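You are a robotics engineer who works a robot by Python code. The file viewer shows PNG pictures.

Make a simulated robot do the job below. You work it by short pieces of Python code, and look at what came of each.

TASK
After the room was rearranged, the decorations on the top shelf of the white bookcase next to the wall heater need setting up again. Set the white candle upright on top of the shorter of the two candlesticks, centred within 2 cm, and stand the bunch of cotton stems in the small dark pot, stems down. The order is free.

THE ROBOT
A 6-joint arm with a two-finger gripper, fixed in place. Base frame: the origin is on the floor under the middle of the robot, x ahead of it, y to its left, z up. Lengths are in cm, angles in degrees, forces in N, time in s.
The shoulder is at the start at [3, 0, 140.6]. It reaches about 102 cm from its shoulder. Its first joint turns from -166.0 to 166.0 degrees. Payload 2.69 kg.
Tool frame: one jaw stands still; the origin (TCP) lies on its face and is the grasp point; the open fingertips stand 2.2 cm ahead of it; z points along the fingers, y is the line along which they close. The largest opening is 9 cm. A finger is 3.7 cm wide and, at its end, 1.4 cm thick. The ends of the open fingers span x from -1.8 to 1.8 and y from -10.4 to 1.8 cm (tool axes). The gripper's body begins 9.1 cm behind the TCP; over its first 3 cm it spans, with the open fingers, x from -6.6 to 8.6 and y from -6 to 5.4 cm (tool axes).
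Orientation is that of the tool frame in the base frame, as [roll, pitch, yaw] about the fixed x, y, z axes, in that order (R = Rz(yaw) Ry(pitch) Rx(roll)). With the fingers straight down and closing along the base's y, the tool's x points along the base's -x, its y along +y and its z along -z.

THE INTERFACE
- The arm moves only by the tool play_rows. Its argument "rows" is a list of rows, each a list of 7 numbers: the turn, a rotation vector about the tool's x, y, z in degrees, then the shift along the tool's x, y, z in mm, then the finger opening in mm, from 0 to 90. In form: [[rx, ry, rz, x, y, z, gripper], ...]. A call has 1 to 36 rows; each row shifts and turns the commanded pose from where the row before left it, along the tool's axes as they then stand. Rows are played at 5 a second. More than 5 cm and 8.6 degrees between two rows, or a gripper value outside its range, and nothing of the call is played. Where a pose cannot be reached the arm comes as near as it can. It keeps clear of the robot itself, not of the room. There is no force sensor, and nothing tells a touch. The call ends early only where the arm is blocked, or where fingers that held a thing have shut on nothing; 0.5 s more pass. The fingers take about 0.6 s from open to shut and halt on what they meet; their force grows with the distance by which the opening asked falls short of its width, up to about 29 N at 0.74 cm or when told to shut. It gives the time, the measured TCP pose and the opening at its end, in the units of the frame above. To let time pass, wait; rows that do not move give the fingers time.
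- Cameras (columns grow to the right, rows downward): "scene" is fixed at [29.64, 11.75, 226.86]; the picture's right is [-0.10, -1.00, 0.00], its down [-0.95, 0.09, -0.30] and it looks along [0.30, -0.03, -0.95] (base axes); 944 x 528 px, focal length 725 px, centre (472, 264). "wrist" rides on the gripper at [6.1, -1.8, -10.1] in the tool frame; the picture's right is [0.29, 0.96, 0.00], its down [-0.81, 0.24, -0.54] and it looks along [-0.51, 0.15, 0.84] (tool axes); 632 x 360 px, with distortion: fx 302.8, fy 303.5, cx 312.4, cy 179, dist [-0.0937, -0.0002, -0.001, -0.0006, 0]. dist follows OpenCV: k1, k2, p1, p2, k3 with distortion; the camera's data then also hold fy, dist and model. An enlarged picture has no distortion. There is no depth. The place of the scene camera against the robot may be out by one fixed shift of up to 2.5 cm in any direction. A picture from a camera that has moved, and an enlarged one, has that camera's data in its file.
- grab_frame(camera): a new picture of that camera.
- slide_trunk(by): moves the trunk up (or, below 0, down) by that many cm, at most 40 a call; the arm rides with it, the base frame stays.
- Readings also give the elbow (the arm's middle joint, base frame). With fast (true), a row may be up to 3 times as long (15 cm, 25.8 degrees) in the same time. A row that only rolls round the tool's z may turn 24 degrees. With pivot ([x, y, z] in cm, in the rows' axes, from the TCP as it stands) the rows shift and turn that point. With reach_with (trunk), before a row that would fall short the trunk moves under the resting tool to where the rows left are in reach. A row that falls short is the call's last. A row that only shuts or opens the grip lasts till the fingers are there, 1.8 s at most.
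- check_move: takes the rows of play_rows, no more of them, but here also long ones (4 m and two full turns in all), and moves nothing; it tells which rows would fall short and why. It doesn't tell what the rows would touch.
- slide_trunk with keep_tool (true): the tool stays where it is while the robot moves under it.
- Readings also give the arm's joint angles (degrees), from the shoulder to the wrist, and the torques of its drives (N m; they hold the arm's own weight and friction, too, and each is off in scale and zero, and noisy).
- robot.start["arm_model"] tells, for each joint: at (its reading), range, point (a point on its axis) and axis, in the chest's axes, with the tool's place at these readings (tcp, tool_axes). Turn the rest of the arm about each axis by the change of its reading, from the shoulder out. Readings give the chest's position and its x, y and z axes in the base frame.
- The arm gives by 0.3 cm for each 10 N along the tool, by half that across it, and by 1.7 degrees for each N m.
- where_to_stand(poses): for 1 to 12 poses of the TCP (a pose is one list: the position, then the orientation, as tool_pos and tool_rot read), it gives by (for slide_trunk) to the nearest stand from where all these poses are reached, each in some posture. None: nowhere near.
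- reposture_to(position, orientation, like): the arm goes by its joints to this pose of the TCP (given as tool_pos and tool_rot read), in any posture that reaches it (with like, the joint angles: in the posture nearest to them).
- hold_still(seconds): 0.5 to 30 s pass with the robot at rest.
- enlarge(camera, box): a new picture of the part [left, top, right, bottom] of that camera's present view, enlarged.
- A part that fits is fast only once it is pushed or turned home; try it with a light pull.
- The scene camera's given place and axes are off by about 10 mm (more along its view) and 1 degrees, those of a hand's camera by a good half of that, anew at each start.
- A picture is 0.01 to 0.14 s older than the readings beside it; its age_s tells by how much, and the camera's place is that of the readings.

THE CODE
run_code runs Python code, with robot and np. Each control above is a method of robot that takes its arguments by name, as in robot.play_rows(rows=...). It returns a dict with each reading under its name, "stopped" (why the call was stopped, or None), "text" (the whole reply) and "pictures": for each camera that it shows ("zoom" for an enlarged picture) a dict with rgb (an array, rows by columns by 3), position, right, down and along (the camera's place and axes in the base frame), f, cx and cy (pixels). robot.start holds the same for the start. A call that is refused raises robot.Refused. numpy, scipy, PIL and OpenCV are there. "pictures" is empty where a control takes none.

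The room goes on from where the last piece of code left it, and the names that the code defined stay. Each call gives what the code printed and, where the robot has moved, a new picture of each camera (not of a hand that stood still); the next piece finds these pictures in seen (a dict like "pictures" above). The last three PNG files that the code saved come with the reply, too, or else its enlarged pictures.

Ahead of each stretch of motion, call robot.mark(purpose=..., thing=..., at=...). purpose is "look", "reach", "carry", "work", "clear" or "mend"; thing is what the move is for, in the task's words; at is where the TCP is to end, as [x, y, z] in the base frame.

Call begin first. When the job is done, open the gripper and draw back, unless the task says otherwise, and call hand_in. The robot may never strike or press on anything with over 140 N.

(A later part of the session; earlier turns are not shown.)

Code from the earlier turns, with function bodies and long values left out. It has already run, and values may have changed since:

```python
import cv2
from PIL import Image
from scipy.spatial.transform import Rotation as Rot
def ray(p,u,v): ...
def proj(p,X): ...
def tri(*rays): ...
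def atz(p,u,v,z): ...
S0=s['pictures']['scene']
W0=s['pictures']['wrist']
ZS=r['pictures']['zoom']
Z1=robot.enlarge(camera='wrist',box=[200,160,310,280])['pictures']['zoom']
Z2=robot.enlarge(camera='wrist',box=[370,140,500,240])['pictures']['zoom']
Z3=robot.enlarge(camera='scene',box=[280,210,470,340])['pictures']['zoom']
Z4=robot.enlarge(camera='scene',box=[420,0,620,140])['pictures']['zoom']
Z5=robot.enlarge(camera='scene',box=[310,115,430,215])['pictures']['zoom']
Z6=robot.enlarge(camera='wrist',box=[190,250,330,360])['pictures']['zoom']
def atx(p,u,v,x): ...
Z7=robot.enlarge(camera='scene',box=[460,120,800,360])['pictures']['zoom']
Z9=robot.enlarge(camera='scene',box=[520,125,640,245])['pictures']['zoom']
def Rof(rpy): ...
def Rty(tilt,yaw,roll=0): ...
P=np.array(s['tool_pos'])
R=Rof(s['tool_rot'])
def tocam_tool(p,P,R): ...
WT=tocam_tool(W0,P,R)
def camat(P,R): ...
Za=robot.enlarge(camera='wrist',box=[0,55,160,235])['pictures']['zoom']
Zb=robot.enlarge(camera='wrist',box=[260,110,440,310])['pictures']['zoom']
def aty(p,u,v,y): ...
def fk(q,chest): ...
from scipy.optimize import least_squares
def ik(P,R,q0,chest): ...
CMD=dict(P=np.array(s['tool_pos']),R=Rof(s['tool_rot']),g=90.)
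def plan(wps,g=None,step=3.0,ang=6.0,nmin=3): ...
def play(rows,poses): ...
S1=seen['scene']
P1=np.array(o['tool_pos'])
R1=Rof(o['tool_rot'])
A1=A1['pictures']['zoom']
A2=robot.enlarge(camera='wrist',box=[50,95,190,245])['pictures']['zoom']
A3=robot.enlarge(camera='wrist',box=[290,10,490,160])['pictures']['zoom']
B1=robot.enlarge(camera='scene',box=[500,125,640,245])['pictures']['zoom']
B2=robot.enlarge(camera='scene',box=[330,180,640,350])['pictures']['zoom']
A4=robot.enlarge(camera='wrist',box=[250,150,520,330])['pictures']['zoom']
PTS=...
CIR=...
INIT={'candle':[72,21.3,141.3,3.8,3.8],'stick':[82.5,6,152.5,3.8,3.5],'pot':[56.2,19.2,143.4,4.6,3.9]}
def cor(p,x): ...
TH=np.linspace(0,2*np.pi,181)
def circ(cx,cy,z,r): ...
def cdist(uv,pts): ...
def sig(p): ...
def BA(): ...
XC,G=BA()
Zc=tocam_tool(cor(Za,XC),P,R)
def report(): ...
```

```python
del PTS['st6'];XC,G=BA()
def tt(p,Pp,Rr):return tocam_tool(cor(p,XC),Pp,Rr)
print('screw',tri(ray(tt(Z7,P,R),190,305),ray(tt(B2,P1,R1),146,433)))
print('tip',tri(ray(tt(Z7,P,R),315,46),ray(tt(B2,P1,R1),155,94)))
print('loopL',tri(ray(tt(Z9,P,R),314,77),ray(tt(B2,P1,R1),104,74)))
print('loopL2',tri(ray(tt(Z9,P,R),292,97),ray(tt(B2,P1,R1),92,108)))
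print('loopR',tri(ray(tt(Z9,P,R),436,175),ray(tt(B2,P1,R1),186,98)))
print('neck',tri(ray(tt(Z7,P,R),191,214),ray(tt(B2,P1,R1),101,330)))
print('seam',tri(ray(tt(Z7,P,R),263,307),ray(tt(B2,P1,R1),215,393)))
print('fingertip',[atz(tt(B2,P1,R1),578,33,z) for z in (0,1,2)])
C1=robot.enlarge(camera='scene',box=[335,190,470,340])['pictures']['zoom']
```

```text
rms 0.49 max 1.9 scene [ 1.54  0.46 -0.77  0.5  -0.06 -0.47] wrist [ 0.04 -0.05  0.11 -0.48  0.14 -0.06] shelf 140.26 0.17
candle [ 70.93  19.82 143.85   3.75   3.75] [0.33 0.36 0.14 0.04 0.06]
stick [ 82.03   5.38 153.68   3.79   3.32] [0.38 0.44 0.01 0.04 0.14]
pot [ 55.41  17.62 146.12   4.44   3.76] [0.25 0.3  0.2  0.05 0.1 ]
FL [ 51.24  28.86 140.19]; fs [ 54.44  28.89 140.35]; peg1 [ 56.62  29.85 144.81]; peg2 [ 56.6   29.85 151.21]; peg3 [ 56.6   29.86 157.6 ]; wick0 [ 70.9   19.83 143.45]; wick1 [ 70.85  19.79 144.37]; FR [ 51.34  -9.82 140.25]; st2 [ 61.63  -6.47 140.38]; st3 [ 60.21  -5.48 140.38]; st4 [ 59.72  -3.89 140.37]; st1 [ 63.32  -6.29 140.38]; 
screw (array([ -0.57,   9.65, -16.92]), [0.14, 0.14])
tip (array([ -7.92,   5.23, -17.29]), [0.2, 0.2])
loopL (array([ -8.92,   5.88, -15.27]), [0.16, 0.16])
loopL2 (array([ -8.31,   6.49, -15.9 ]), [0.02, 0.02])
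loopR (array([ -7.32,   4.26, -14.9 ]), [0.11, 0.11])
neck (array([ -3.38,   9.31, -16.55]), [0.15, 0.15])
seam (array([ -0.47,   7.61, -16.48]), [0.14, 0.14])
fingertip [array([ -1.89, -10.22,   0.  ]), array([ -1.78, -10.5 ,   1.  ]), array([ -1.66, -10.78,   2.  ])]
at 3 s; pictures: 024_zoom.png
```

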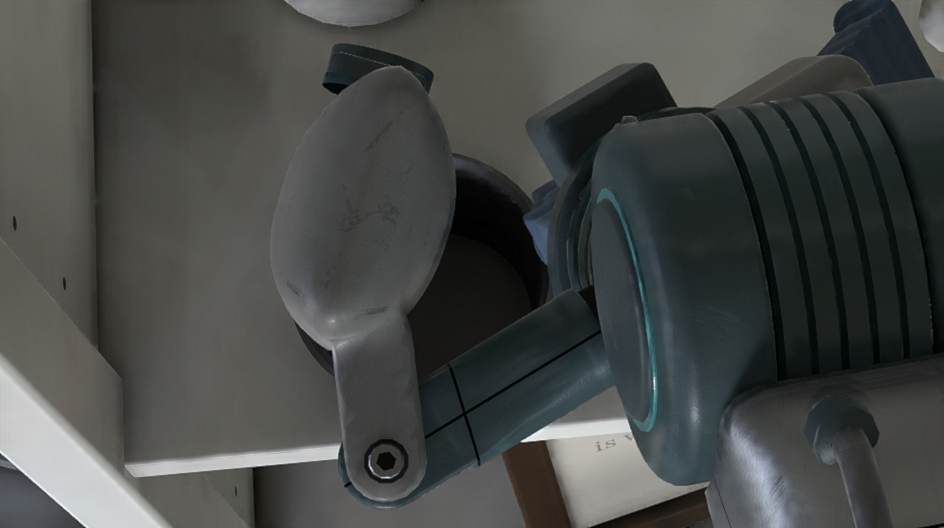

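```python
Rg=Rty(25,57);ct=G['candle'][:3]
Pg=ct-Rg@np.array([-0.4,-4.05,-0.31]);print(Pg)
Ppre=Pg-5*Rg[:,2]
rows,poses=plan([((62.5,17,152.8),Rty(25,50)),(Ppre,Rg)],step=2.5)
print(robot.check_move(rows=rows)['text'])
robot.mark(purpose='reach',thing='white candle',at=Pg.tolist())
o=play(rows,poses)
```

```text
[ 67.41010802  21.8365141  143.39502487]
every row is in reach
clock: 5.7
tool_pos: [66.06, 20.23, 148.01]
tool_rot: [179.9, 25.0, -123.3]
finger_gap: 8.98
joint angles: [-11.6, 25.4, 0.0, 79.2, 20.6, 58.7, -53.4]
joint torques: [0.3, -26.46, -0.03, -6.98, 0.41, -0.52, 0.07]
elbow: [23.66, 4.2, 175.56]
joints allow a turn about the tool's z of: [220.0, -120.0]
trunk travel left (down, up): [-47.5, 6.5]
chest position: [0.49, 0.07, 140.4]
chest axes: [[1.0, 0.0, -0.0034], [0.0, 1.0, -0.0006], [0.0034, 0.0006, 1.0]]
stopped None err [-0.2   0.17  0.08] [ 0.03 -0.    0.27]
at 6 s; pictures: scene, wrist
```

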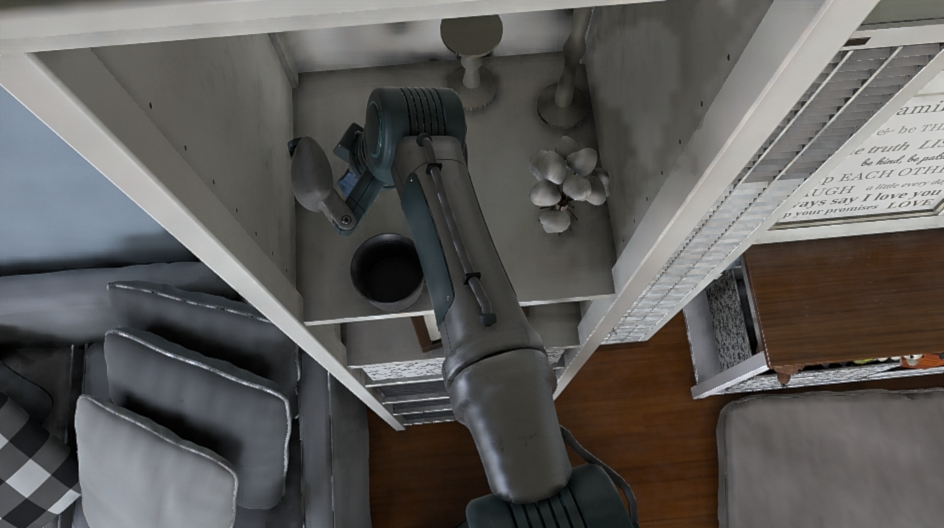

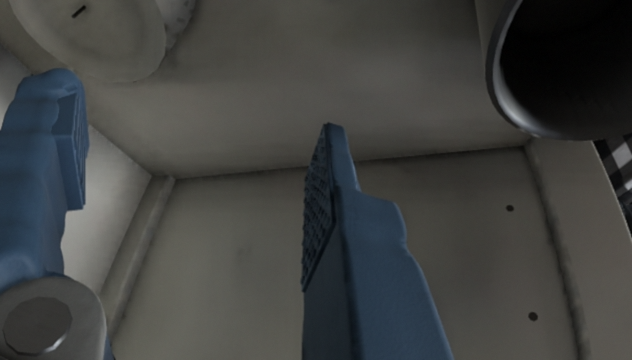

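```python
S2=seen['scene'];W2=seen['wrist'];P2=np.array(o['tool_pos']);R2=Rof(o['tool_rot'])
print({a:b for a,b in W2.items() if a!='rgb'})
for n in ['fs','peg1','peg2','wick0','wick1','pot']:print(n,proj(cor(W2,XC),G[n][:3]).round(0))
print(atz(cor(W2,XC),86,7,143.45),atz(cor(W2,XC),73,15,144.37))
W2b=robot.grab_frame(camera='wrist')['pictures']['wrist']
D1=robot.enlarge(camera='wrist',box=[0,0,260,140])['pictures']['zoom']
D2=robot.enlarge(camera='scene',box=[280,70,520,250])['pictures']['zoom']
D3=robot.enlarge(camera='wrist',box=[400,0,632,180])['pictures']['zoom']
```

```text
{'position': array([ 62.24,  11.08, 154.47]), 'right': array([-0.9439,  0.3073, -0.1211]), 'down': array([0.0746, 0.5553, 0.8283]), 'along': array([ 0.3218,  0.7728, -0.5471]), 'f': 302.8, 'cx': 312.4, 'cy': 179.0, 'fy': 303.5, 'dist': array([-0.0937, -0.0002, -0.001 , -0.0006,  0.    ]), 'model': 'radial', 'age_s': 0.094}
fs [[531. 141.]]
peg1 [[508. 210.]]
peg2 [[531. 318.]]
wick0 [[230. 107.]]
wick1 [[226. 119.]]
pot [[631.  49.]]
[ 74.23  13.19 143.45] [ 74.1   13.05 144.37]
at 6 s; pictures: 029_zoom.png, 030_zoom.png, 031_zoom.png
```

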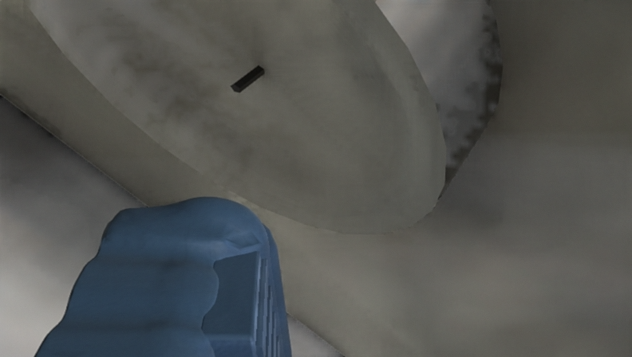

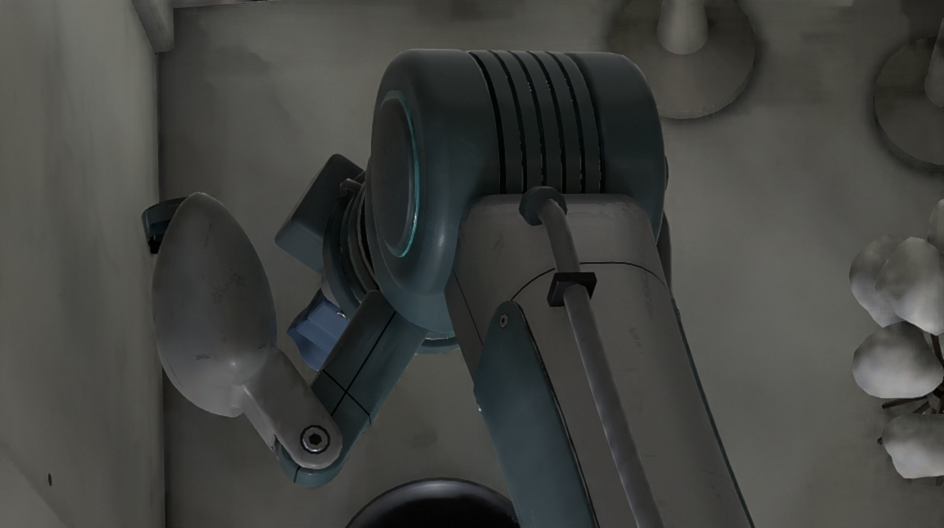

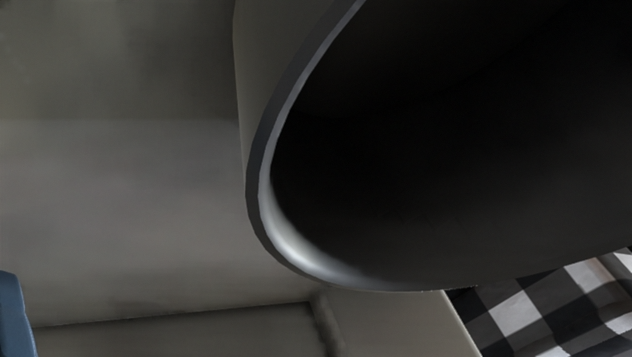

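```python
print(np.abs(W2b['rgb'].astype(float)-W2['rgb']).mean())
q=cor(D1,XC)
top=np.array([(25,0),(100,95),(200,175),(300,222),(370,234),(425,216),(446,160),(425,80),(376,0)],float);bot=np.array([(503,60),(498,105),(492,5)],float)
f=lambda a:np.r_[cdist(proj(q,circ(a[0],a[1],a[2],3.75)),top),cdist(proj(q,circ(a[0],a[1],a[2]-3.6,3.75)),bot),proj(q,[a[0],a[1],a[2]-0.4])[0]-(262,70)]
sol=least_squares(f,[74.2,13.1,143.85]);print(sol.x,sol.fun.round(0))
Sc=cor(S0,XC)
print('back',atz(cor(ZS,XC),188,117,140.26),atz(cor(Z4,XC),640,192,140.26),'tall',atz(cor(Z4,XC),535,402,140.6),atz(cor(Z4,XC),726,402,140.6),'right wall',atz(cor(Z4,XC),762,525,140.26))
print('top frame',atx(Sc,30,53,50.6),atx(Sc,660,2,50.6),atx(Sc,92,47,54.4))
d=np.abs(cv2.GaussianBlur(S2['rgb'],(5,5),0).astype(float)-cv2.GaussianBlur(S1['rgb'],(5,5),0)).max(2)
Image.fromarray(np.clip(d*6,0,255).astype(np.uint8)).save('diff.png')
```

```text
1.5766320909517113
[ 74.34369963  13.15961525 143.79358335] [-1.  2.  2. -1. -1. -1. -1.  0.  2. -0.  0. -0. -1. -1.]
back [ 86.65  29.07 140.26] [ 86.87  -8.12 140.26] tall [ 78.3   -3.16 140.6 ] [ 77.68  -9.99 140.6 ] right wall [ 72.87 -10.65 140.26]
top frame [ 50.6   29.16 197.97] [ 50.6   -0.82 198.19] [ 54.4   29.01 192.94]
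at 6 s; pictures: diff.png
```

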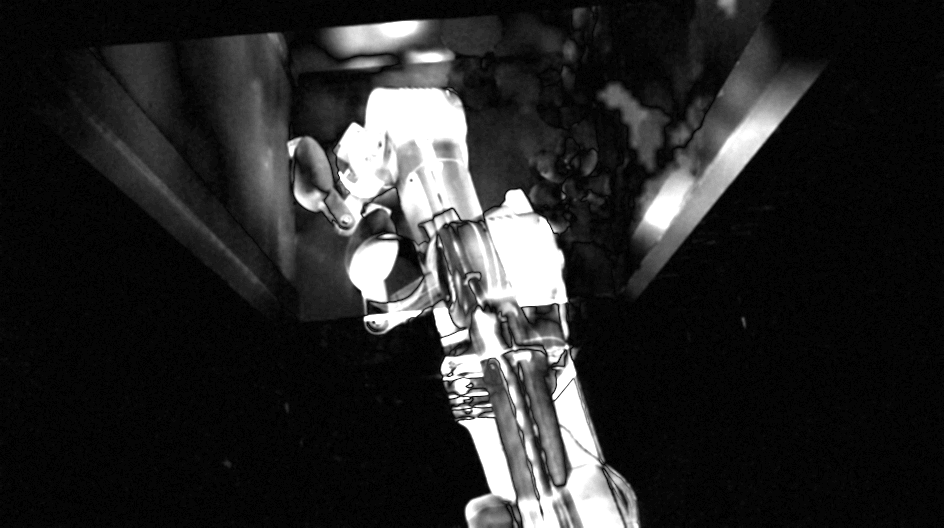

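```python
import itertools
def box(x,y,z,n=5):return np.array(list(itertools.product(np.linspace(*x,n),np.linspace(*y,n),np.linspace(*z,n))))
def hand(gap=9):
    H={'fix':np.r_[box((-1.85,1.85),(0,1.8),(-2,2.2)),box((-1.85,1.85),(0,3),(-9,-2))],
       'body':box((-6.6,4.5),(-6,5.4),(-13,-9.1),7),'cam':box((4,8.6),(-5,2),(-14,-9.1)),
       'wrist':box((-4.2,4.2),(-4.5,4.5),(-28,-13)),
       'side':np.r_[box((-6,1),(4,10.8),(-19,-13)),box((-9,-6),(4,8.5),(-19,-13))]}
    m=[]
    for x in np.linspace(-1.85,1.85,3):
        for (y0,z0),(y1,z1) in [((-9.6,1.5),(-3,-9)),((-10.6,0.6),(-6.5,-9))]:
            for k in np.linspace(0,1,10):m.append((x,y0+(y1-y0)*k,z0+(z1-z0)*k))
    h=np.array([0,0,-15.]);H['mov']=(np.array(m)-h)@Rot.from_euler('x',-30*(9-gap)/9,degrees=True).as_matrix().T+h
    return H
def dcyl(X,c,r,z0,z1):
    a=np.linalg.norm(X[:,:2]-c,axis=1)-r;b=np.maximum(z0-X[:,2],X[:,2]-z1)
    return np.where((a>0)&(b>0),np.hypot(a,b),np.maximum(a,b))
def dbox(X,lo,hi):
    d=np.maximum(np.array(lo)-X,X-np.array(hi));return np.where((d>0).any(1),np.linalg.norm(np.maximum(d,0),axis=1),d.max(1))
OBS={'shelf':lambda X:dbox(X,(51.2,-11,138),(87,30,140.26)),'left':lambda X:np.minimum(dbox(X,(51,29.85,0),(87,33,200)),dbox(X,(50.5,28.85,0),(54.5,33,200))),
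'right':lambda X:np.minimum(dbox(X,(51,-14,0),(87,-10.7,200)),dbox(X,(50.5,-14,0),(54.5,-9.8,200))),'back':lambda X:86.7-X[:,0],
'pot':lambda X:dcyl(X,G['pot'][:2],4.45,140,146.15),'stick':lambda X:np.minimum.reduce([dcyl(X,G['stick'][:2],3.8,153,153.7),dcyl(X,G['stick'][:2],1.6,140,153.7),dcyl(X,G['stick'][:2],3.4,140,141.8)]),
'tall':lambda X:dcyl(X,(78,-6.6),3.9,140,175),'bunch':lambda X:dcyl(X,(62.5,-4),6,140,157)}
def clear(poses,gap=9,skip=()):
    H=hand(gap);out={}
    for n,f in OBS.items():
        if n in skip:continue
        out[n]=min((round(float(f(X@r.T+p).min()),1),k,i) for i,(p,r) in enumerate(poses) for k,X in H.items())
    print(out)
ct=np.array([74.34,13.16,143.82])
Rg=Rty(25,15);Pg=ct-Rg@np.array([-0.4,-4.05,-0.31]);Ppre=Pg-5*Rg[:,2];print(Pg,Ppre)
rows,poses=plan([(Ppre,Rg)],step=2.5)
clear(poses);clear([(Pg,Rg)]);print(len(rows),robot.check_move(rows=rows)['text'])
```

```text
[ 73.06815998  17.01208002 143.36999728] [ 71.02707051  16.46517175 147.90153622]
{'shelf': (4.9, 'fix', 0), 'left': (2.8, 'side', 4), 'right': (15.2, 'wrist', 0), 'back': (10.2, 'mov', 2), 'pot': (4.1, 'fix', 0), 'stick': (4.9, 'mov', 6), 'tall': (9.6, 'mov', 8), 'bunch': (3.8, 'cam', 0)}
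{'shelf': (0.3, 'fix', 0), 'left': (2.4, 'side', 0), 'right': (17.1, 'mov', 0), 'back': (8.9, 'mov', 0), 'pot': (2.5, 'cam', 0), 'stick': (2.0, 'mov', 0), 'tall': (9.6, 'mov', 0), 'bunch': (6.7, 'cam', 0)}
9 every row is in reach
at 6 s; pictures: scene, wrist
```

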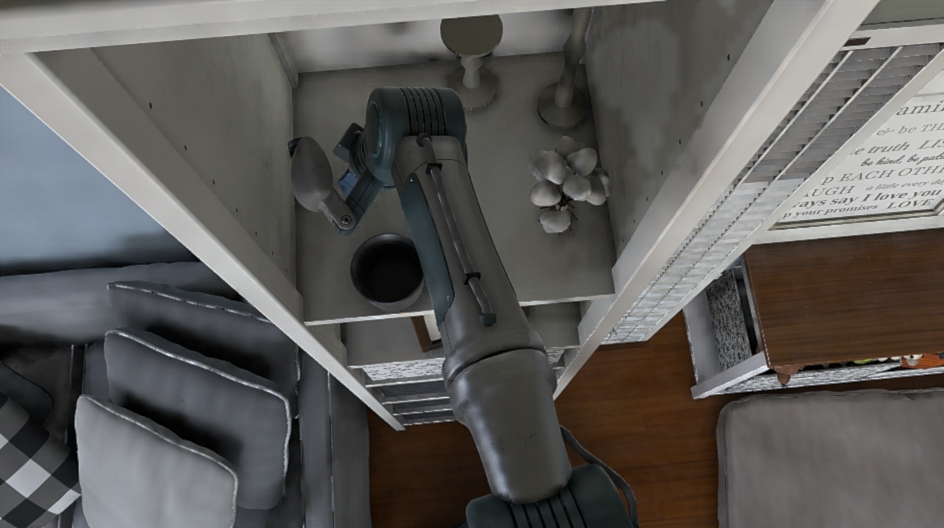

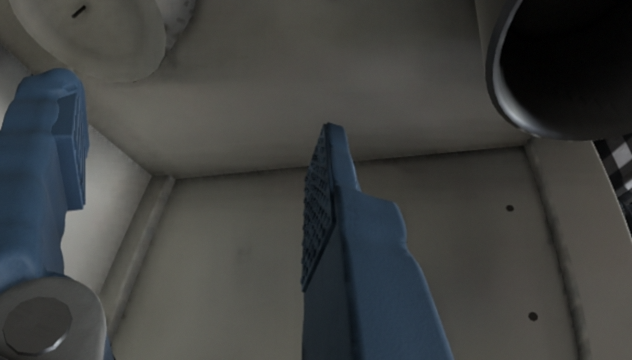

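```python
robot.mark(purpose='reach',thing='white candle',at=Pg.tolist())
o=play(rows,poses)
E1=robot.enlarge(camera='wrist',box=[120,30,350,180])['pictures']['zoom']
```

```text
clock: 8.0
tool_pos: [70.78, 16.56, 148.04]
tool_rot: [179.9, 25.5, -165.2]
finger_gap: 8.98
joint angles: [-13.5, 26.7, 0.0, 77.3, 0.8, 50.4, -1.6]
joint torques: [0.12, -26.92, -0.15, -7.14, -0.09, -0.77, 0.09]
elbow: [24.39, 5.06, 175.13]
joints allow a turn about the tool's z of: [170.0, -170.0]
trunk travel left (down, up): [-47.5, 6.5]
chest position: [0.46, 0.08, 140.4]
chest axes: [[1.0, 0.0, -0.0032], [0.0, 1.0, -0.0007], [0.0032, 0.0007, 1.0]]
stopped None err [-0.25  0.09  0.14] [-0.01 -0.5   0.18]
at 8 s; pictures: scene, wrist, 035_zoom.png
```

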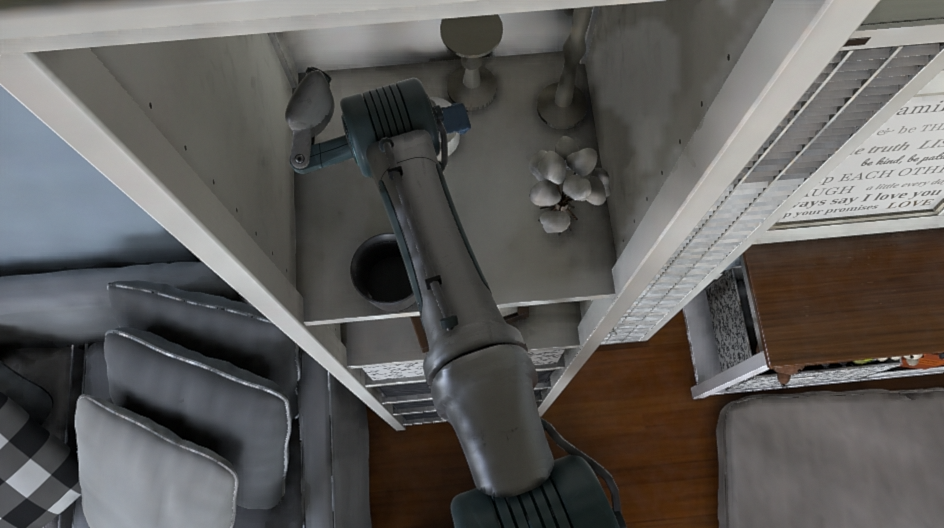

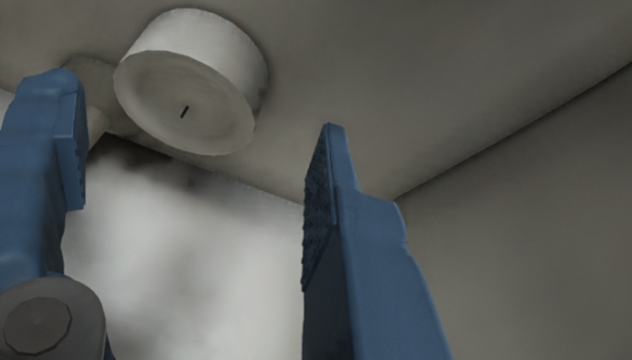

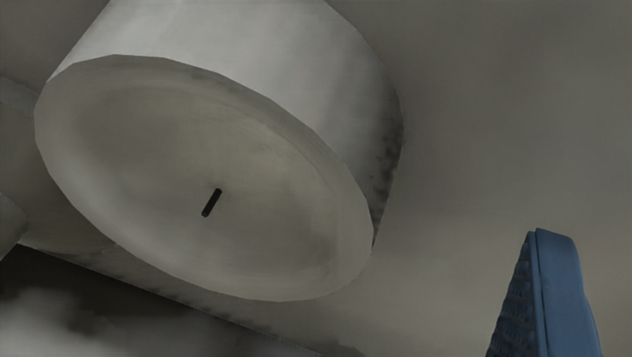

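```python
S3=seen['scene'];W3=seen['wrist'];P3=np.array(o['tool_pos']);R3=Rof(o['tool_rot'])
q=cor(E1,XC)
top=np.array([(35,120),(55,75),(110,55),(200,70),(280,110),(350,175),(373,240),(345,287),(280,301),(190,283),(110,237),(55,180)],float);bot=np.array([(403,130),(390,80),(350,25)],float)
qq=cor(W3,XC)
f=lambda a:np.r_[cdist(proj(q,circ(a[0],a[1],a[2],3.75)),top),cdist(proj(q,circ(a[0],a[1],a[2]-a[3],3.75)),bot),cdist(proj(qq,circ(a[0],a[1],a[2]-a[3],3.75)),np.array([(185,8),(220,17.)])),proj(q,[a[0],a[1],a[2]-0.4])[0]-(219,190)]
sol=least_squares(f,[74.2,13.1,143.85,3.6]);print(sol.x,sol.fun.round(0))
print('tri wick',tri(ray(cor(D1,XC),262,70),ray(q,219,190)))
print(R3.T@(sol.x[:3]-P3))
E2=robot.enlarge(camera='scene',box=[390,60,530,170])['pictures']['zoom']
E3=robot.enlarge(camera='wrist',box=[50,0,330,170])['pictures']['zoom']
def overlay(p,curves,name):
    im=p['rgb'].copy();q=cor(p,XC)
    for C,col in curves:
        for u,v in proj(q,C):
            if abs(u)<2000 and abs(v)<2000:cv2.circle(im,(int(round(u)),int(round(v))),1,col,-1)
    Image.fromarray(im).save(name)
a=G['stick']
cur=[(circ(*sol.x[:3],3.75)[::3],(255,0,0)),(circ(*ct,3.75)[::3],(0,255,0)),(circ(a[0],a[1],140.26,3.32)[::3],(255,255,0)),(np.linspace((86.7,-10,140.26),(86.7,29.85,140.26),60),(0,255,255)),(np.linspace((66,29.85,140.26),(86.7,29.85,140.26),60),(0,255,255))]
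overlay(E2,cur,'o1.png');overlay(W3,cur,'o2.png');Image.fromarray(E3['rgb']).save('o3.png')
```

```text
[ 75.67687903  11.01905171 143.73035886   3.58120258] [-1.  1.  2. -1. -2. -1.  1.  1. -0.  0. -1. -1.  0. -0. -0.  1. -0. -0.
  1.]
tri wick (array([ 66.49,  11.87, 150.54]), [0.03, 0.03])
[-1.14033714 -6.61727817  5.3071461 ]
at 8 s; pictures: o1.png, o2.png, o3.png
```

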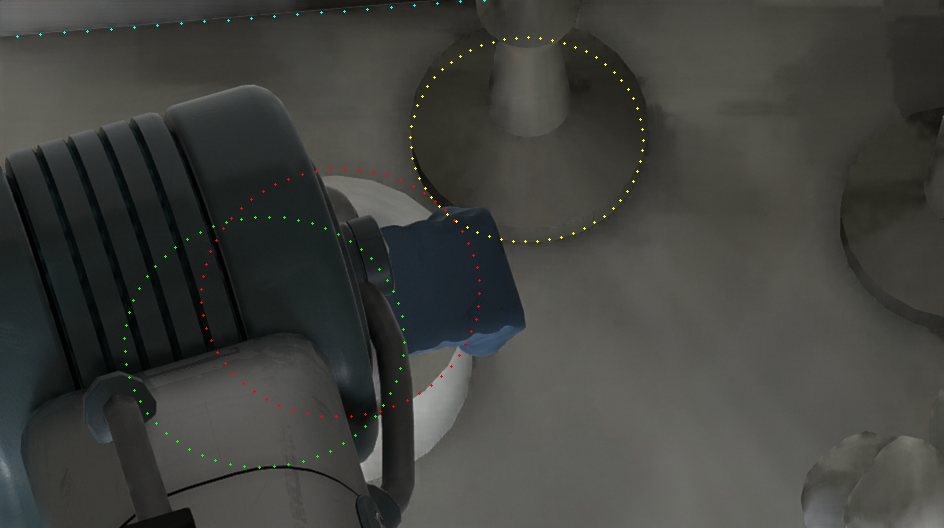

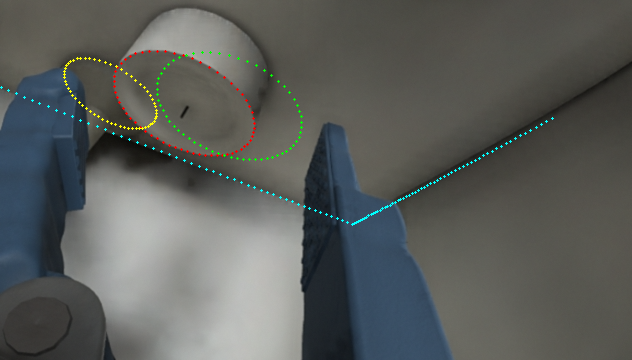

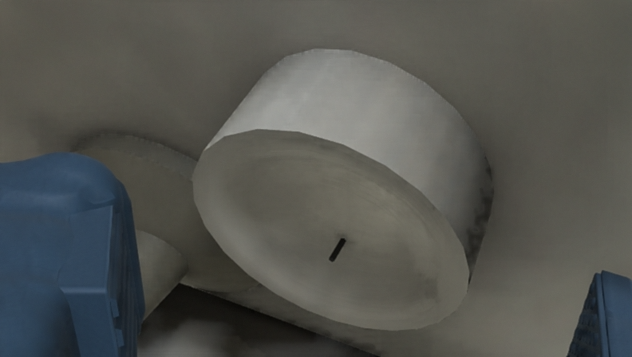

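```python
h=robot.hold_still(seconds=1.0);print(h['text'])
E4=robot.enlarge(camera='wrist',box=[120,30,350,180])['pictures']['zoom']
def shift(a,b,u,v,w=25,m=40):
    ga=cv2.cvtColor(a['rgb'],cv2.COLOR_RGB2GRAY);gb=cv2.cvtColor(b['rgb'],cv2.COLOR_RGB2GRAY)
    r_=cv2.matchTemplate(gb[v-w-m:v+w+m,u-w-m:u+w+m],ga[v-w:v+w,u-w:u+w],cv2.TM_CCOEFF_NORMED);_,mx,_,l=cv2.minMaxLoc(r_);return l[0]-m,l[1]-m,round(mx,2)
print(shift(E1,E4,212,203),E4['position'],E1['position'])
```

```text
clock: 9.0
tool_pos: [70.83, 16.55, 147.99]
tool_rot: [180.0, 25.5, -165.1]
finger_gap: 8.98
joint angles: [-13.5, 26.8, 0.0, 77.3, 0.8, 50.4, -1.7]
joint torques: [0.1, -26.8, -0.2, -7.26, -0.02, -0.69, 0.11]
elbow: [24.16, 5.06, 174.73]
trunk travel left (down, up): [-47.5, 6.5]
chest position: [0.48, 0.08, 140.4]
chest axes: [[1.0, 0.0, -0.0032], [0.0, 1.0, -0.0007], [0.0032, 0.0007, 1.0]]
(1, 0, 0.99) [ 61.85  12.26 154.39] [ 61.74  12.27 154.42]
at 9 s; pictures: scene, wrist, 040_zoom.png
```

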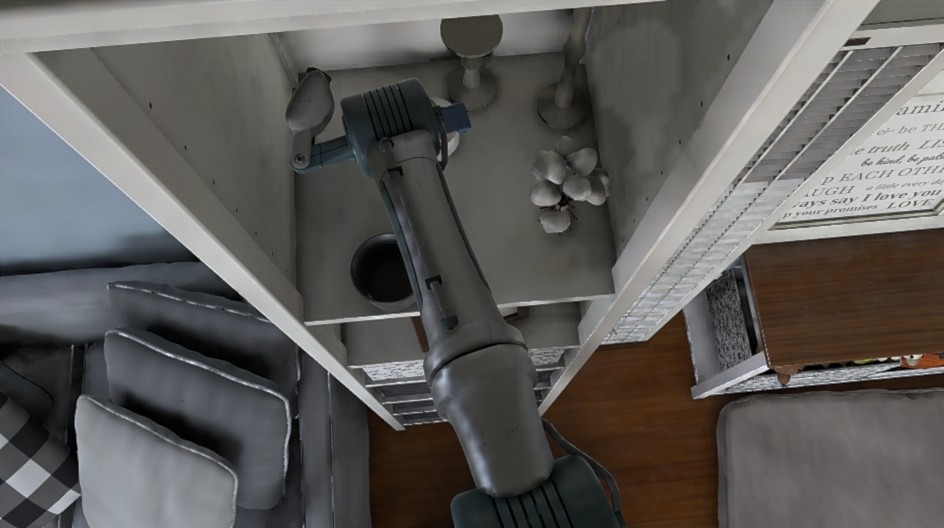

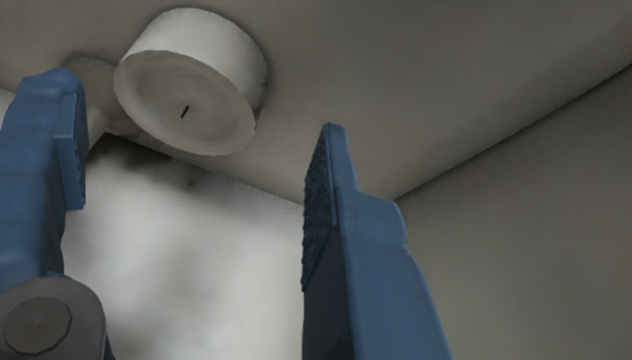

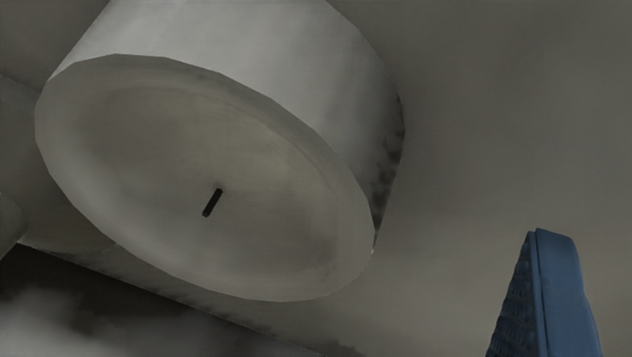

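```python
ct=np.array([75.7,11.02,143.78])
Rg=Rty(24,0);Pg=ct-Rg@np.array([-0.4,-4.05,-0.31]);Ppre=Pg-4.3*Rg[:,2];print(Pg)
bias=np.array([0.15,-0.05,-0.05])
rows,poses=plan([(Ppre+bias,Rg),(Pg+bias,Rg)],step=1.3,ang=5)
clear(poses)
robot.mark(purpose='reach',thing='white candle',at=Pg.tolist())
o=play(rows,poses)
F1=robot.enlarge(camera='wrist',box=[40,20,380,290])['pictures']['zoom']
```

```text
[ 75.46067018  15.07       143.33410625]
{'shelf': (0.3, 'fix', 8), 'left': (3.1, 'side', 0), 'right': (15.1, 'mov', 3), 'back': (8.2, 'side', 8), 'pot': (4.6, 'cam', 8), 'stick': (1.1, 'mov', 8), 'tall': (7.1, 'mov', 6), 'bunch': (6.4, 'body', 0)}
clock: 11.3
tool_pos: [75.54, 15.11, 143.47]
tool_rot: [-179.9, 23.9, 180.0]
finger_gap: 8.98
joint angles: [-13.5, 35.5, 0.0, 69.3, -7.1, 51.8, 16.8]
joint torques: [0.08, -30.52, -0.1, -7.09, -0.14, -0.61, 0.12]
elbow: [28.96, 6.38, 171.23]
joints allow a turn about the tool's z of: [150.0, -190.0]
trunk travel left (down, up): [-47.5, 6.5]
chest position: [0.53, 0.09, 140.4]
chest axes: [[1.0, 0.0, -0.0036], [0.0, 1.0, -0.0008], [0.0036, 0.0008, 1.0]]
stopped None err [-0.07  0.09  0.19] [ 0.1  0.1 -0. ]
at 11 s; pictures: scene, wrist, 043_zoom.png
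```

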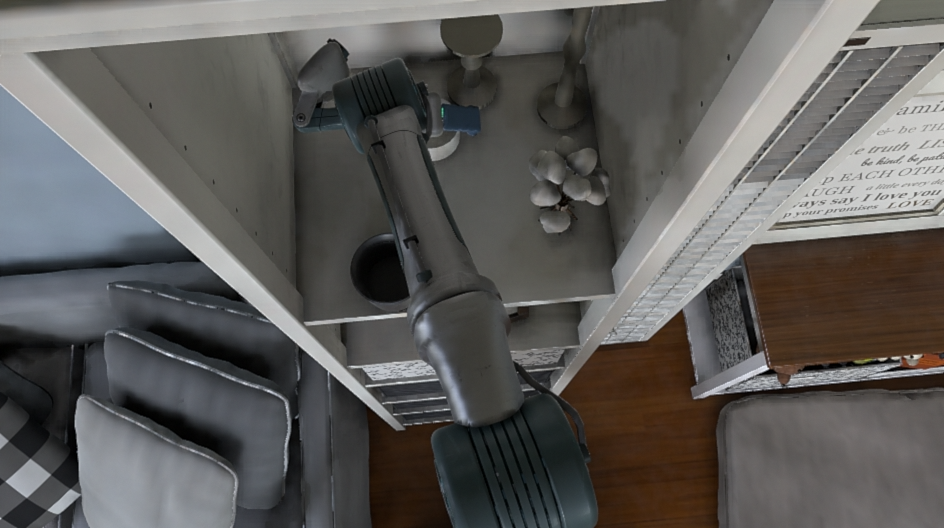

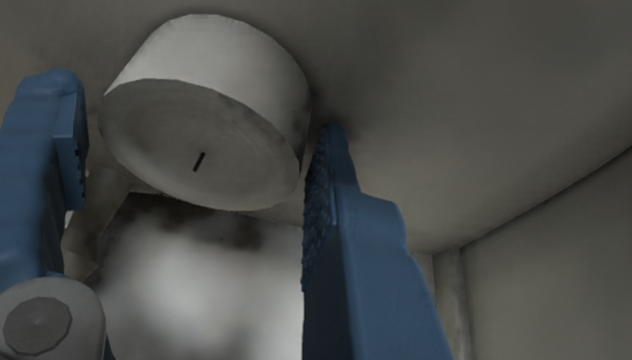

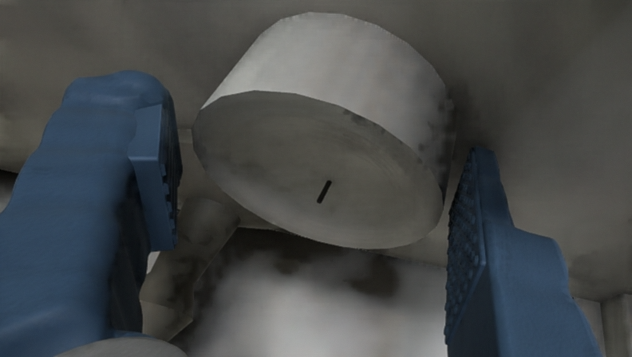

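```python
def grip(gs):
    return play([[0,0,0,0,0,0,float(g)] for g in gs],[(CMD['P'],CMD['R'])])
def fitcandle(p,top,bot,wick,Pp,Rr,x0):
    q=cor(p,XC);top=np.array(top,float);bot=np.array(bot,float)
    def f(a):
        M=Rot.from_rotvec(np.radians([a[3],a[4],0])).as_matrix();T=lambda X:np.atleast_2d(X)@M.T+a[:3]
        return np.r_[cdist(proj(q,T(circ(0,0,0,3.75))),top),cdist(proj(q,T(circ(0,0,-3.58,3.75))),bot),proj(q,T([0,0,-0.4]))[0]-wick]
    sol=least_squares(f,np.r_[x0,0,0]);print('candle',sol.x.round(2),'in tool',(Rr.T@(sol.x[:3]-Pp)).round(2),sol.fun.round(0));return sol.x
c4=fitcandle(F1,[(192,135),(203,107),(250,90),(320,100),(390,133),(435,180),(443,210),(420,240),(365,249),(290,232),(225,193)],[(318,12),(375,27),(420,56),(285,17)],(330,182),np.array(o['tool_pos']),Rof(o['tool_rot']),ct)
o=grip([84,78,72,66,66])
F2=robot.enlarge(camera='wrist',box=[40,20,380,290])['pictures']['zoom']
```

```text
candle [ 7.5600e+01  1.0900e+01  1.4375e+02  1.2000e-01 -3.7000e-01] in tool [-0.17 -4.21 -0.23] [-1.  0.  1. -0. -0. -0.  1.  0. -0. -0.  0.  1. -2. -1.  1. -1. -0.]
clock: 13.1
tool_pos: [75.37, 15.18, 143.46]
tool_rot: [-179.6, 24.3, -179.8]
finger_gap: 7.78
joint angles: [-13.7, 35.3, 0.0, 69.8, -7.6, 51.3, 17.1]
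joint torques: [-0.47, -28.33, 0.01, -6.79, 0.0, -0.35, 0.15]
elbow: [28.93, 6.32, 171.48]
joints allow a turn about the tool's z of: [150.0, -190.0]
trunk travel left (down, up): [-47.5, 6.5]
chest position: [0.52, 0.06, 140.4]
chest axes: [[1.0, 0.0, -0.0036], [0.0, 1.0, -0.0006], [0.0036, 0.0006, 1.0]]
stopped None err [-0.24  0.16  0.18] [ 0.32 -0.3  -0.18]
at 13 s; pictures: scene, wrist, 046_zoom.png
```

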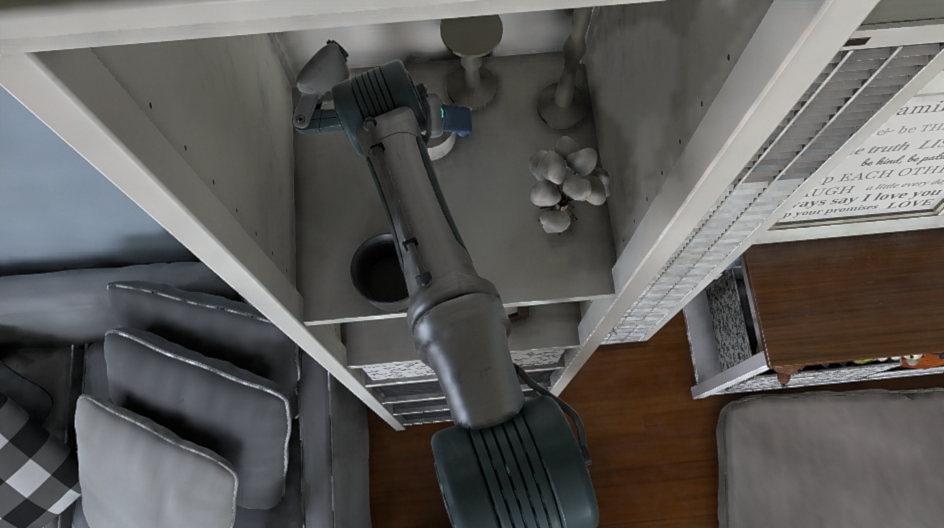

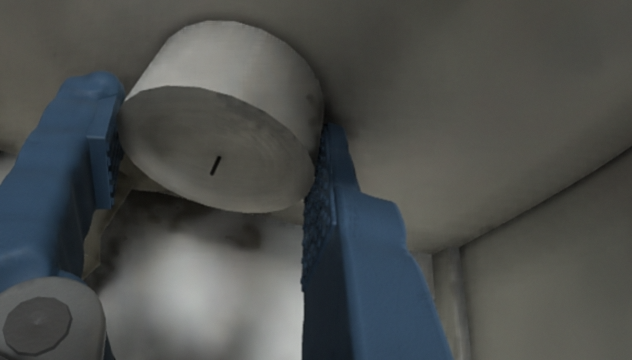

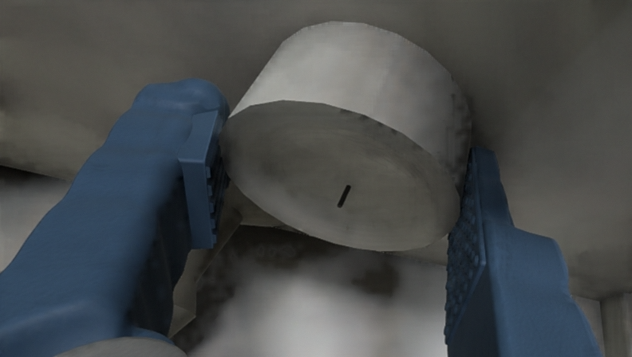

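```python
np.set_printoptions(suppress=True)
c5=fitcandle(F2,[(224,140),(232,115),(280,99),(340,107),(400,135),(445,175),(459,210),(435,243),(380,251),(310,235),(250,197)],[(335,21),(390,34),(435,60),(303,27)],(349,187),np.array(o['tool_pos']),Rof(o['tool_rot']),ct)
robot.mark(purpose='carry',thing='white candle',at=[81.8,9.0,156.9])
rows,poses=plan([(CMD['P']+[-1.2,0.4,3.0],Rg)],step=1.5)
clear(poses,7.8)
o=play(rows,poses)
F3=robot.enlarge(camera='wrist',box=[40,20,380,290])['pictures']['zoom'];print(shift(F2,F3,344,196),shift(F2,F3,300,90))
```

```text
candle [ 75.78  11.58 143.79   1.36  -0.12] in tool [-0.5  -3.6  -0.12] [-4.  0.  1.  1. -1. -1.  0. -0. -0.  1.  1.  2. -2. -1.  3. -0. -1.]
{'shelf': (0.6, 'fix', 0), 'left': (3.6, 'side', 4), 'right': (16.3, 'mov', 0), 'back': (8.3, 'side', 0), 'pot': (4.7, 'cam', 0), 'stick': (1.0, 'mov', 0), 'tall': (8.3, 'mov', 0), 'bunch': (7.5, 'body', 0)}
clock: 15.3
tool_pos: [74.19, 15.53, 146.49]
tool_rot: [-179.7, 24.2, -180.0]
finger_gap: 7.78
joint angles: [-14.2, 33.1, 0.0, 68.9, -7.4, 54.5, 17.2]
joint torques: [-0.23, -30.89, -0.09, -7.68, -0.29, -0.78, 0.14]
elbow: [27.93, 6.36, 172.18]
joints allow a turn about the tool's z of: [150.0, -190.0]
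trunk travel left (down, up): [-47.5, 6.5]
chest position: [0.49, 0.13, 140.52]
chest axes: [[1.0, 0.0, -0.0038], [0.0, 1.0, -0.0008], [0.0038, 0.0008, 1.0]]
stopped None err [-0.22  0.11  0.21] [ 0.3 -0.2  0. ]
(0, 0, 0.91) (0, 0, 0.99)
at 15 s; pictures: scene, wrist, 049_zoom.png
```

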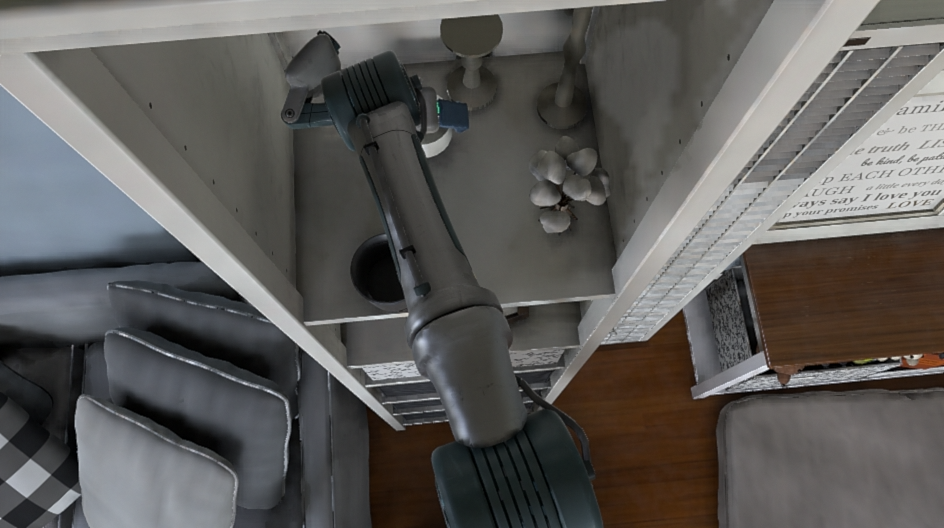

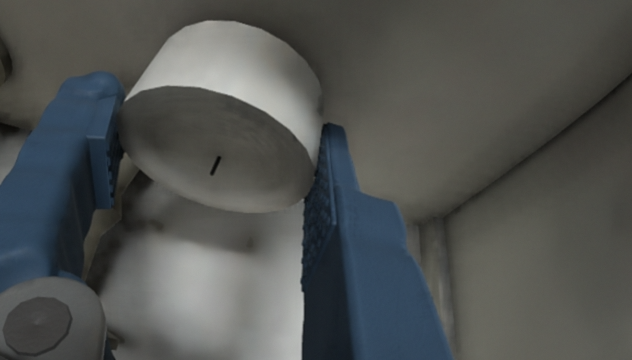

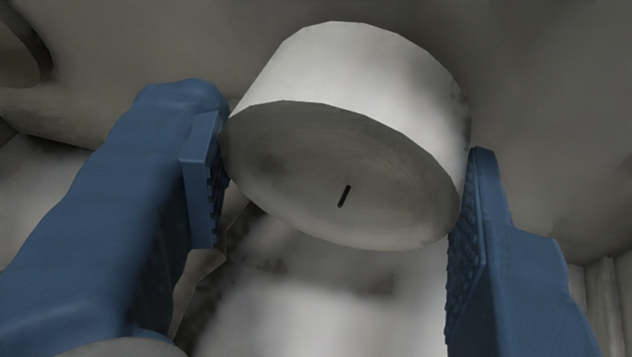

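```python
cin=np.array([-0.5,-3.62,-0.12])
Pp=np.r_[G['stick'][:2],G['stick'][2]+3.58]-Rg@cin;print(Pp)
bias=np.array([0.2,-0.1,-0.15])
rows,poses=plan([((74.2,15.2,155),Rg),((76.3,13.4,159.6),Rg),(Pp+bias+[-0.8,0.6,2.9],Rg),(Pp+bias+[0,0,1.4],Rg)],step=2.2)
clear(poses,7.8)
cand=np.r_[circ(0,0,0,3.75),circ(0,0,-3.58,3.75)]
print([round(OBS['stick'](cand+p+r@cin).min(),1) for p,r in poses])
c=robot.check_move(rows=rows);print(c['text'])
if 'every row' in c['text']:
    o=play(rows,poses)
    F4=robot.enlarge(camera='wrist',box=[40,20,380,290])['pictures']['zoom'];print(shift(F2,F4,344,196),shift(F2,F4,300,90))
    F5=robot.enlarge(camera='wrist',box=[100,0,380,150])['pictures']['zoom']
```

```text
[ 81.6240359    9.00479441 156.94754252]
{'shelf': (4.0, 'fix', 0), 'left': (3.6, 'side', 0), 'right': (10.1, 'mov', 12), 'back': (1.9, 'side', 12), 'pot': (6.4, 'cam', 0), 'stick': (1.7, 'fix', 12), 'tall': (2.7, 'mov', 12), 'bunch': (7.6, 'body', 0)}
[np.float64(3.2), np.float64(4.2), np.float64(3.1), np.float64(2.2), np.float64(2.3), np.float64(1.9), np.float64(1.7), np.float64(2.6), np.float64(2.7), np.float64(2.7), np.float64(2.7), np.float64(2.0), np.float64(1.2)]
would fall short: row 10, 11 (row 10: the arm is stretched; short by 0.6 cm and 0.0 degrees; the last pose is in reach with the trunk moved by 5.0 cm; with reach_with the robot looks for a place from which the rows are in reach)
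at 15 s; pictures: scene, wrist
```

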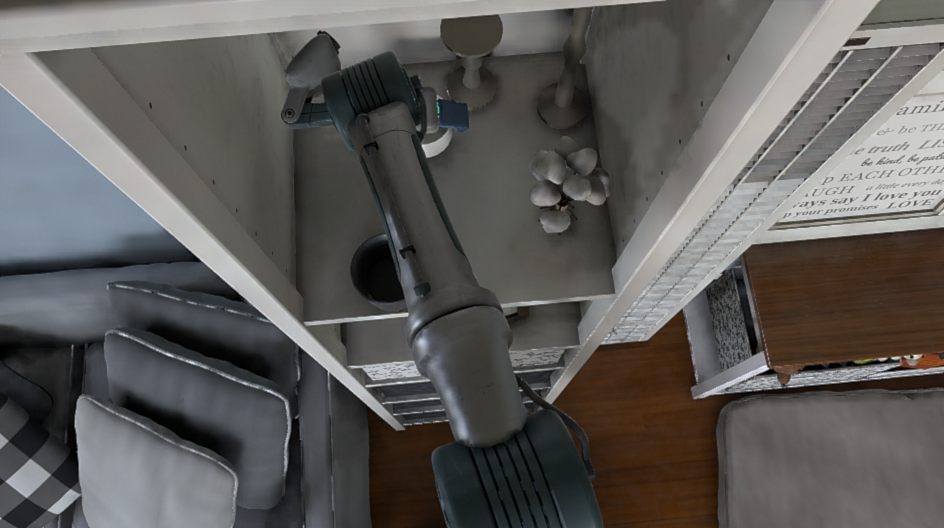

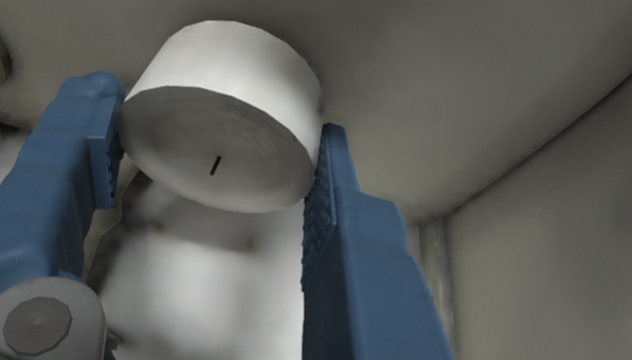

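```python
pz=[(CMD['P']+[0,0,k],Rg) for k in np.arange(0,6.1,0.5)]
m=min(OBS['stick'](np.concatenate(list(hand(7.8).values()))@r.T+p).min() for p,r in pz);print(m)
assert m>1.2
robot.mark(purpose='carry',thing='white candle',at=Pp.tolist())
z0=o['chest position'][2]
t=robot.slide_trunk(by=6.0);print(t['text'])
CMD['P']=CMD['P']+[0,0,t['tool_pos'][2]-o['tool_pos'][2]]
rows,poses=plan([((74.4,15.2,156.3),Rg),((76.3,13.4,159.6),Rg),(Pp+bias+[-0.8,0.6,2.9],Rg),(Pp+bias+[0,0,1.5],Rg)],step=2.0)
clear(poses,7.8)
print([float(round(OBS['stick'](cand+p+r@cin).min(),1)) for p,r in poses])
c=robot.check_move(rows=rows);print(c['text'])
if 'every row' in c['text'] and abs(t['finger_gap']-7.78)<0.1:
    o=play(rows,poses)
    F4=robot.enlarge(camera='wrist',box=[40,20,380,290])['pictures']['zoom'];print(shift(F2,F4,344,196),shift(F2,F4,300,90))
    F5=robot.enlarge(camera='wrist',box=[100,0,380,150])['pictures']['zoom']
```

```text
1.996015375145733
clock: 16.6
tool_pos: [74.38, 15.59, 152.47]
tool_rot: [-179.7, 24.2, -180.0]
finger_gap: 7.78
joint angles: [-14.2, 33.0, 0.0, 69.0, -7.4, 54.5, 17.2]
joint torques: [0.0, -30.83, -0.13, -7.72, -0.18, -0.68, 0.06]
elbow: [27.65, 6.45, 178.24]
trunk travel left (down, up): [-53.5, 0.5]
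chest position: [0.5, 0.09, 146.57]
chest axes: [[1.0, 0.0, -0.0038], [0.0, 1.0, -0.0008], [0.0038, 0.0008, 1.0]]
{'shelf': (9.9, 'fix', 0), 'left': (3.6, 'side', 0), 'right': (10.1, 'mov', 10), 'back': (1.9, 'side', 10), 'pot': (12.0, 'cam', 0), 'stick': (1.5, 'mov', 1), 'tall': (2.7, 'mov', 10), 'bunch': (7.9, 'cam', 10)}
[2.1, 2.2, 2.0, 1.7, 2.3, 2.7, 2.7, 2.7, 2.7, 2.0, 1.3]
every row is in reach
clock: 20.0
tool_pos: [81.73, 8.86, 158.71]
tool_rot: [-179.8, 24.1, -180.0]
finger_gap: 7.78
joint angles: [-7.4, 47.1, 0.0, 34.4, -3.3, 74.4, 7.6]
joint torques: [0.15, -34.25, -0.1, -7.59, -0.15, -0.7, 0.08]
elbow: [34.94, 4.44, 171.42]
joints allow a turn about the tool's z of: [160.0, -180.0]
trunk travel left (down, up): [-53.5, 0.5]
chest position: [0.55, 0.04, 146.57]
chest axes: [[1.0, 0.0, -0.0041], [0.0, 1.0, -0.0005], [0.0041, 0.0005, 1.0]]
stopped None err [-0.09 -0.04  0.41] [ 0.2 -0.1  0. ]
(0, 0, 0.97) (0, 0, 0.99)
at 20 s; pictures: scene, wrist, 056_zoom.png, 057_zoom.png
```

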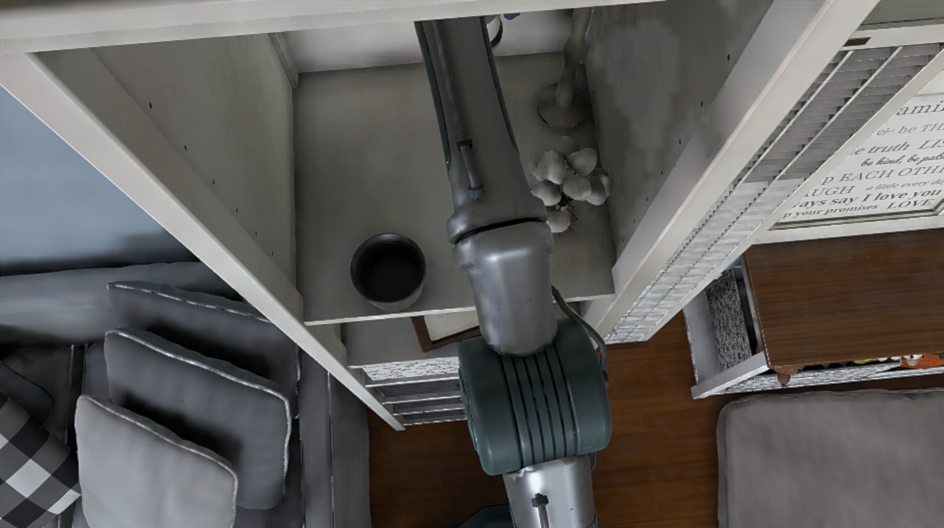

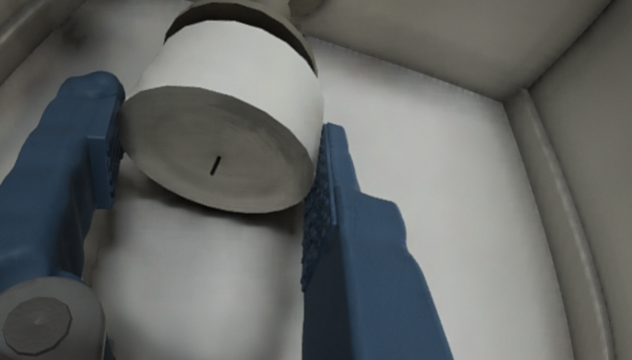

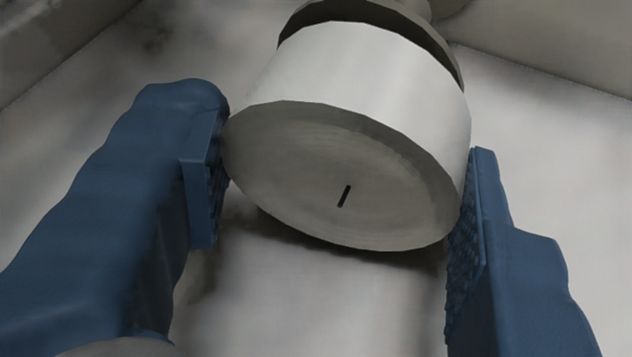

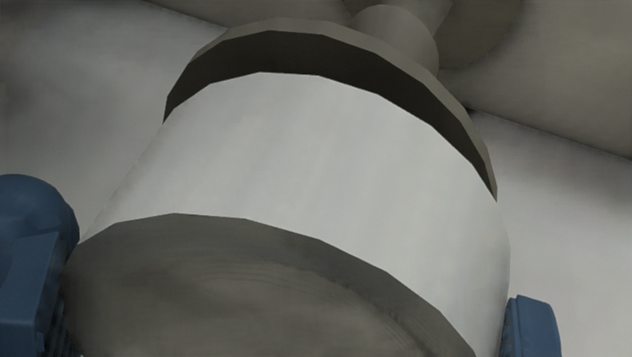

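```python
P5=np.array(o['tool_pos']);R5=Rof(o['tool_rot']);q=cor(F5,XC)
rim=np.array([(165,100),(189,63),(225,39),(272,30),(325,35),(378,55),(425,86),(464,127),(486,168)],float)
cb=np.array([(170,113),(208,85),(260,72),(320,76),(380,95),(432,127),(474,169)],float)
for z in (153.4,153.68,154):
    so=least_squares(lambda a:cdist(proj(q,circ(a[0],a[1],z,3.8)),rim),G['stick'][:2]);print(z,so.x,so.fun.round(0))
so=least_squares(lambda a:cdist(proj(q,circ(a[0],a[1],a[2],3.77)),cb),[82,5.3,155.4]);print('candle bottom',so.x,so.fun.round(0),P5+R5@cin-[0,0,3.58])
print(tocam_tool(F5,P5,R5)['position'])
```

```text
153.4 [82.59153299  4.81627346] [ 2. -0. -0. -1. -1. -1. -0.  1.  2.]
153.68 [82.45040088  4.88901298] [ 0. -1.  0. -0.  0. -0. -0.  0. -0.]
154 [82.28859537  4.97244671] [-2. -1.  1.  1.  1.  1. -0. -1. -3.]
candle bottom [ 82.17297789   5.33002189 155.29756388] [ 0. -0. -0. -0.  1.  0. -0.] [ 82.132258     5.24044093 155.45523938]
[  6.09129241  -1.76512128 -10.0584444 ]
at 20 s; pictures: none, as the robot has not moved
```

```python
Pt=CMD['P']+[0.2,-0.38,-1.72]
robot.mark(purpose='carry',thing='white candle',at=Pt.tolist())
rows,poses=plan([(CMD['P']+[0.18,-0.34,-0.9],Rg),(Pt,Rg)],step=0.7)
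o=play(rows,poses)
F6=robot.enlarge(camera='wrist',box=[100,0,380,150])['pictures']['zoom'];print(shift(F5,F6,245,219))
```

```text
clock: 21.5
tool_pos: [81.79, 8.74, 157.07]
tool_rot: [-179.7, 24.2, -180.0]
finger_gap: 7.78
joint angles: [-7.3, 46.0, 0.0, 39.0, -3.5, 70.7, 7.7]
joint torques: [0.39, -31.37, -0.19, -6.81, -0.16, -0.64, 0.1]
elbow: [34.76, 4.25, 171.69]
joints allow a turn about the tool's z of: [160.0, -180.0]
trunk travel left (down, up): [-53.5, 0.5]
chest position: [0.51, 0.04, 146.57]
chest axes: [[1.0, 0.0, -0.0038], [0.0, 1.0, -0.0005], [0.0038, 0.0005, 1.0]]
stopped None err [-0.23  0.22  0.49] [ 0.3 -0.2  0. ]
(0, 0, 1.0)
at 22 s; pictures: scene, wrist, 060_zoom.png
```

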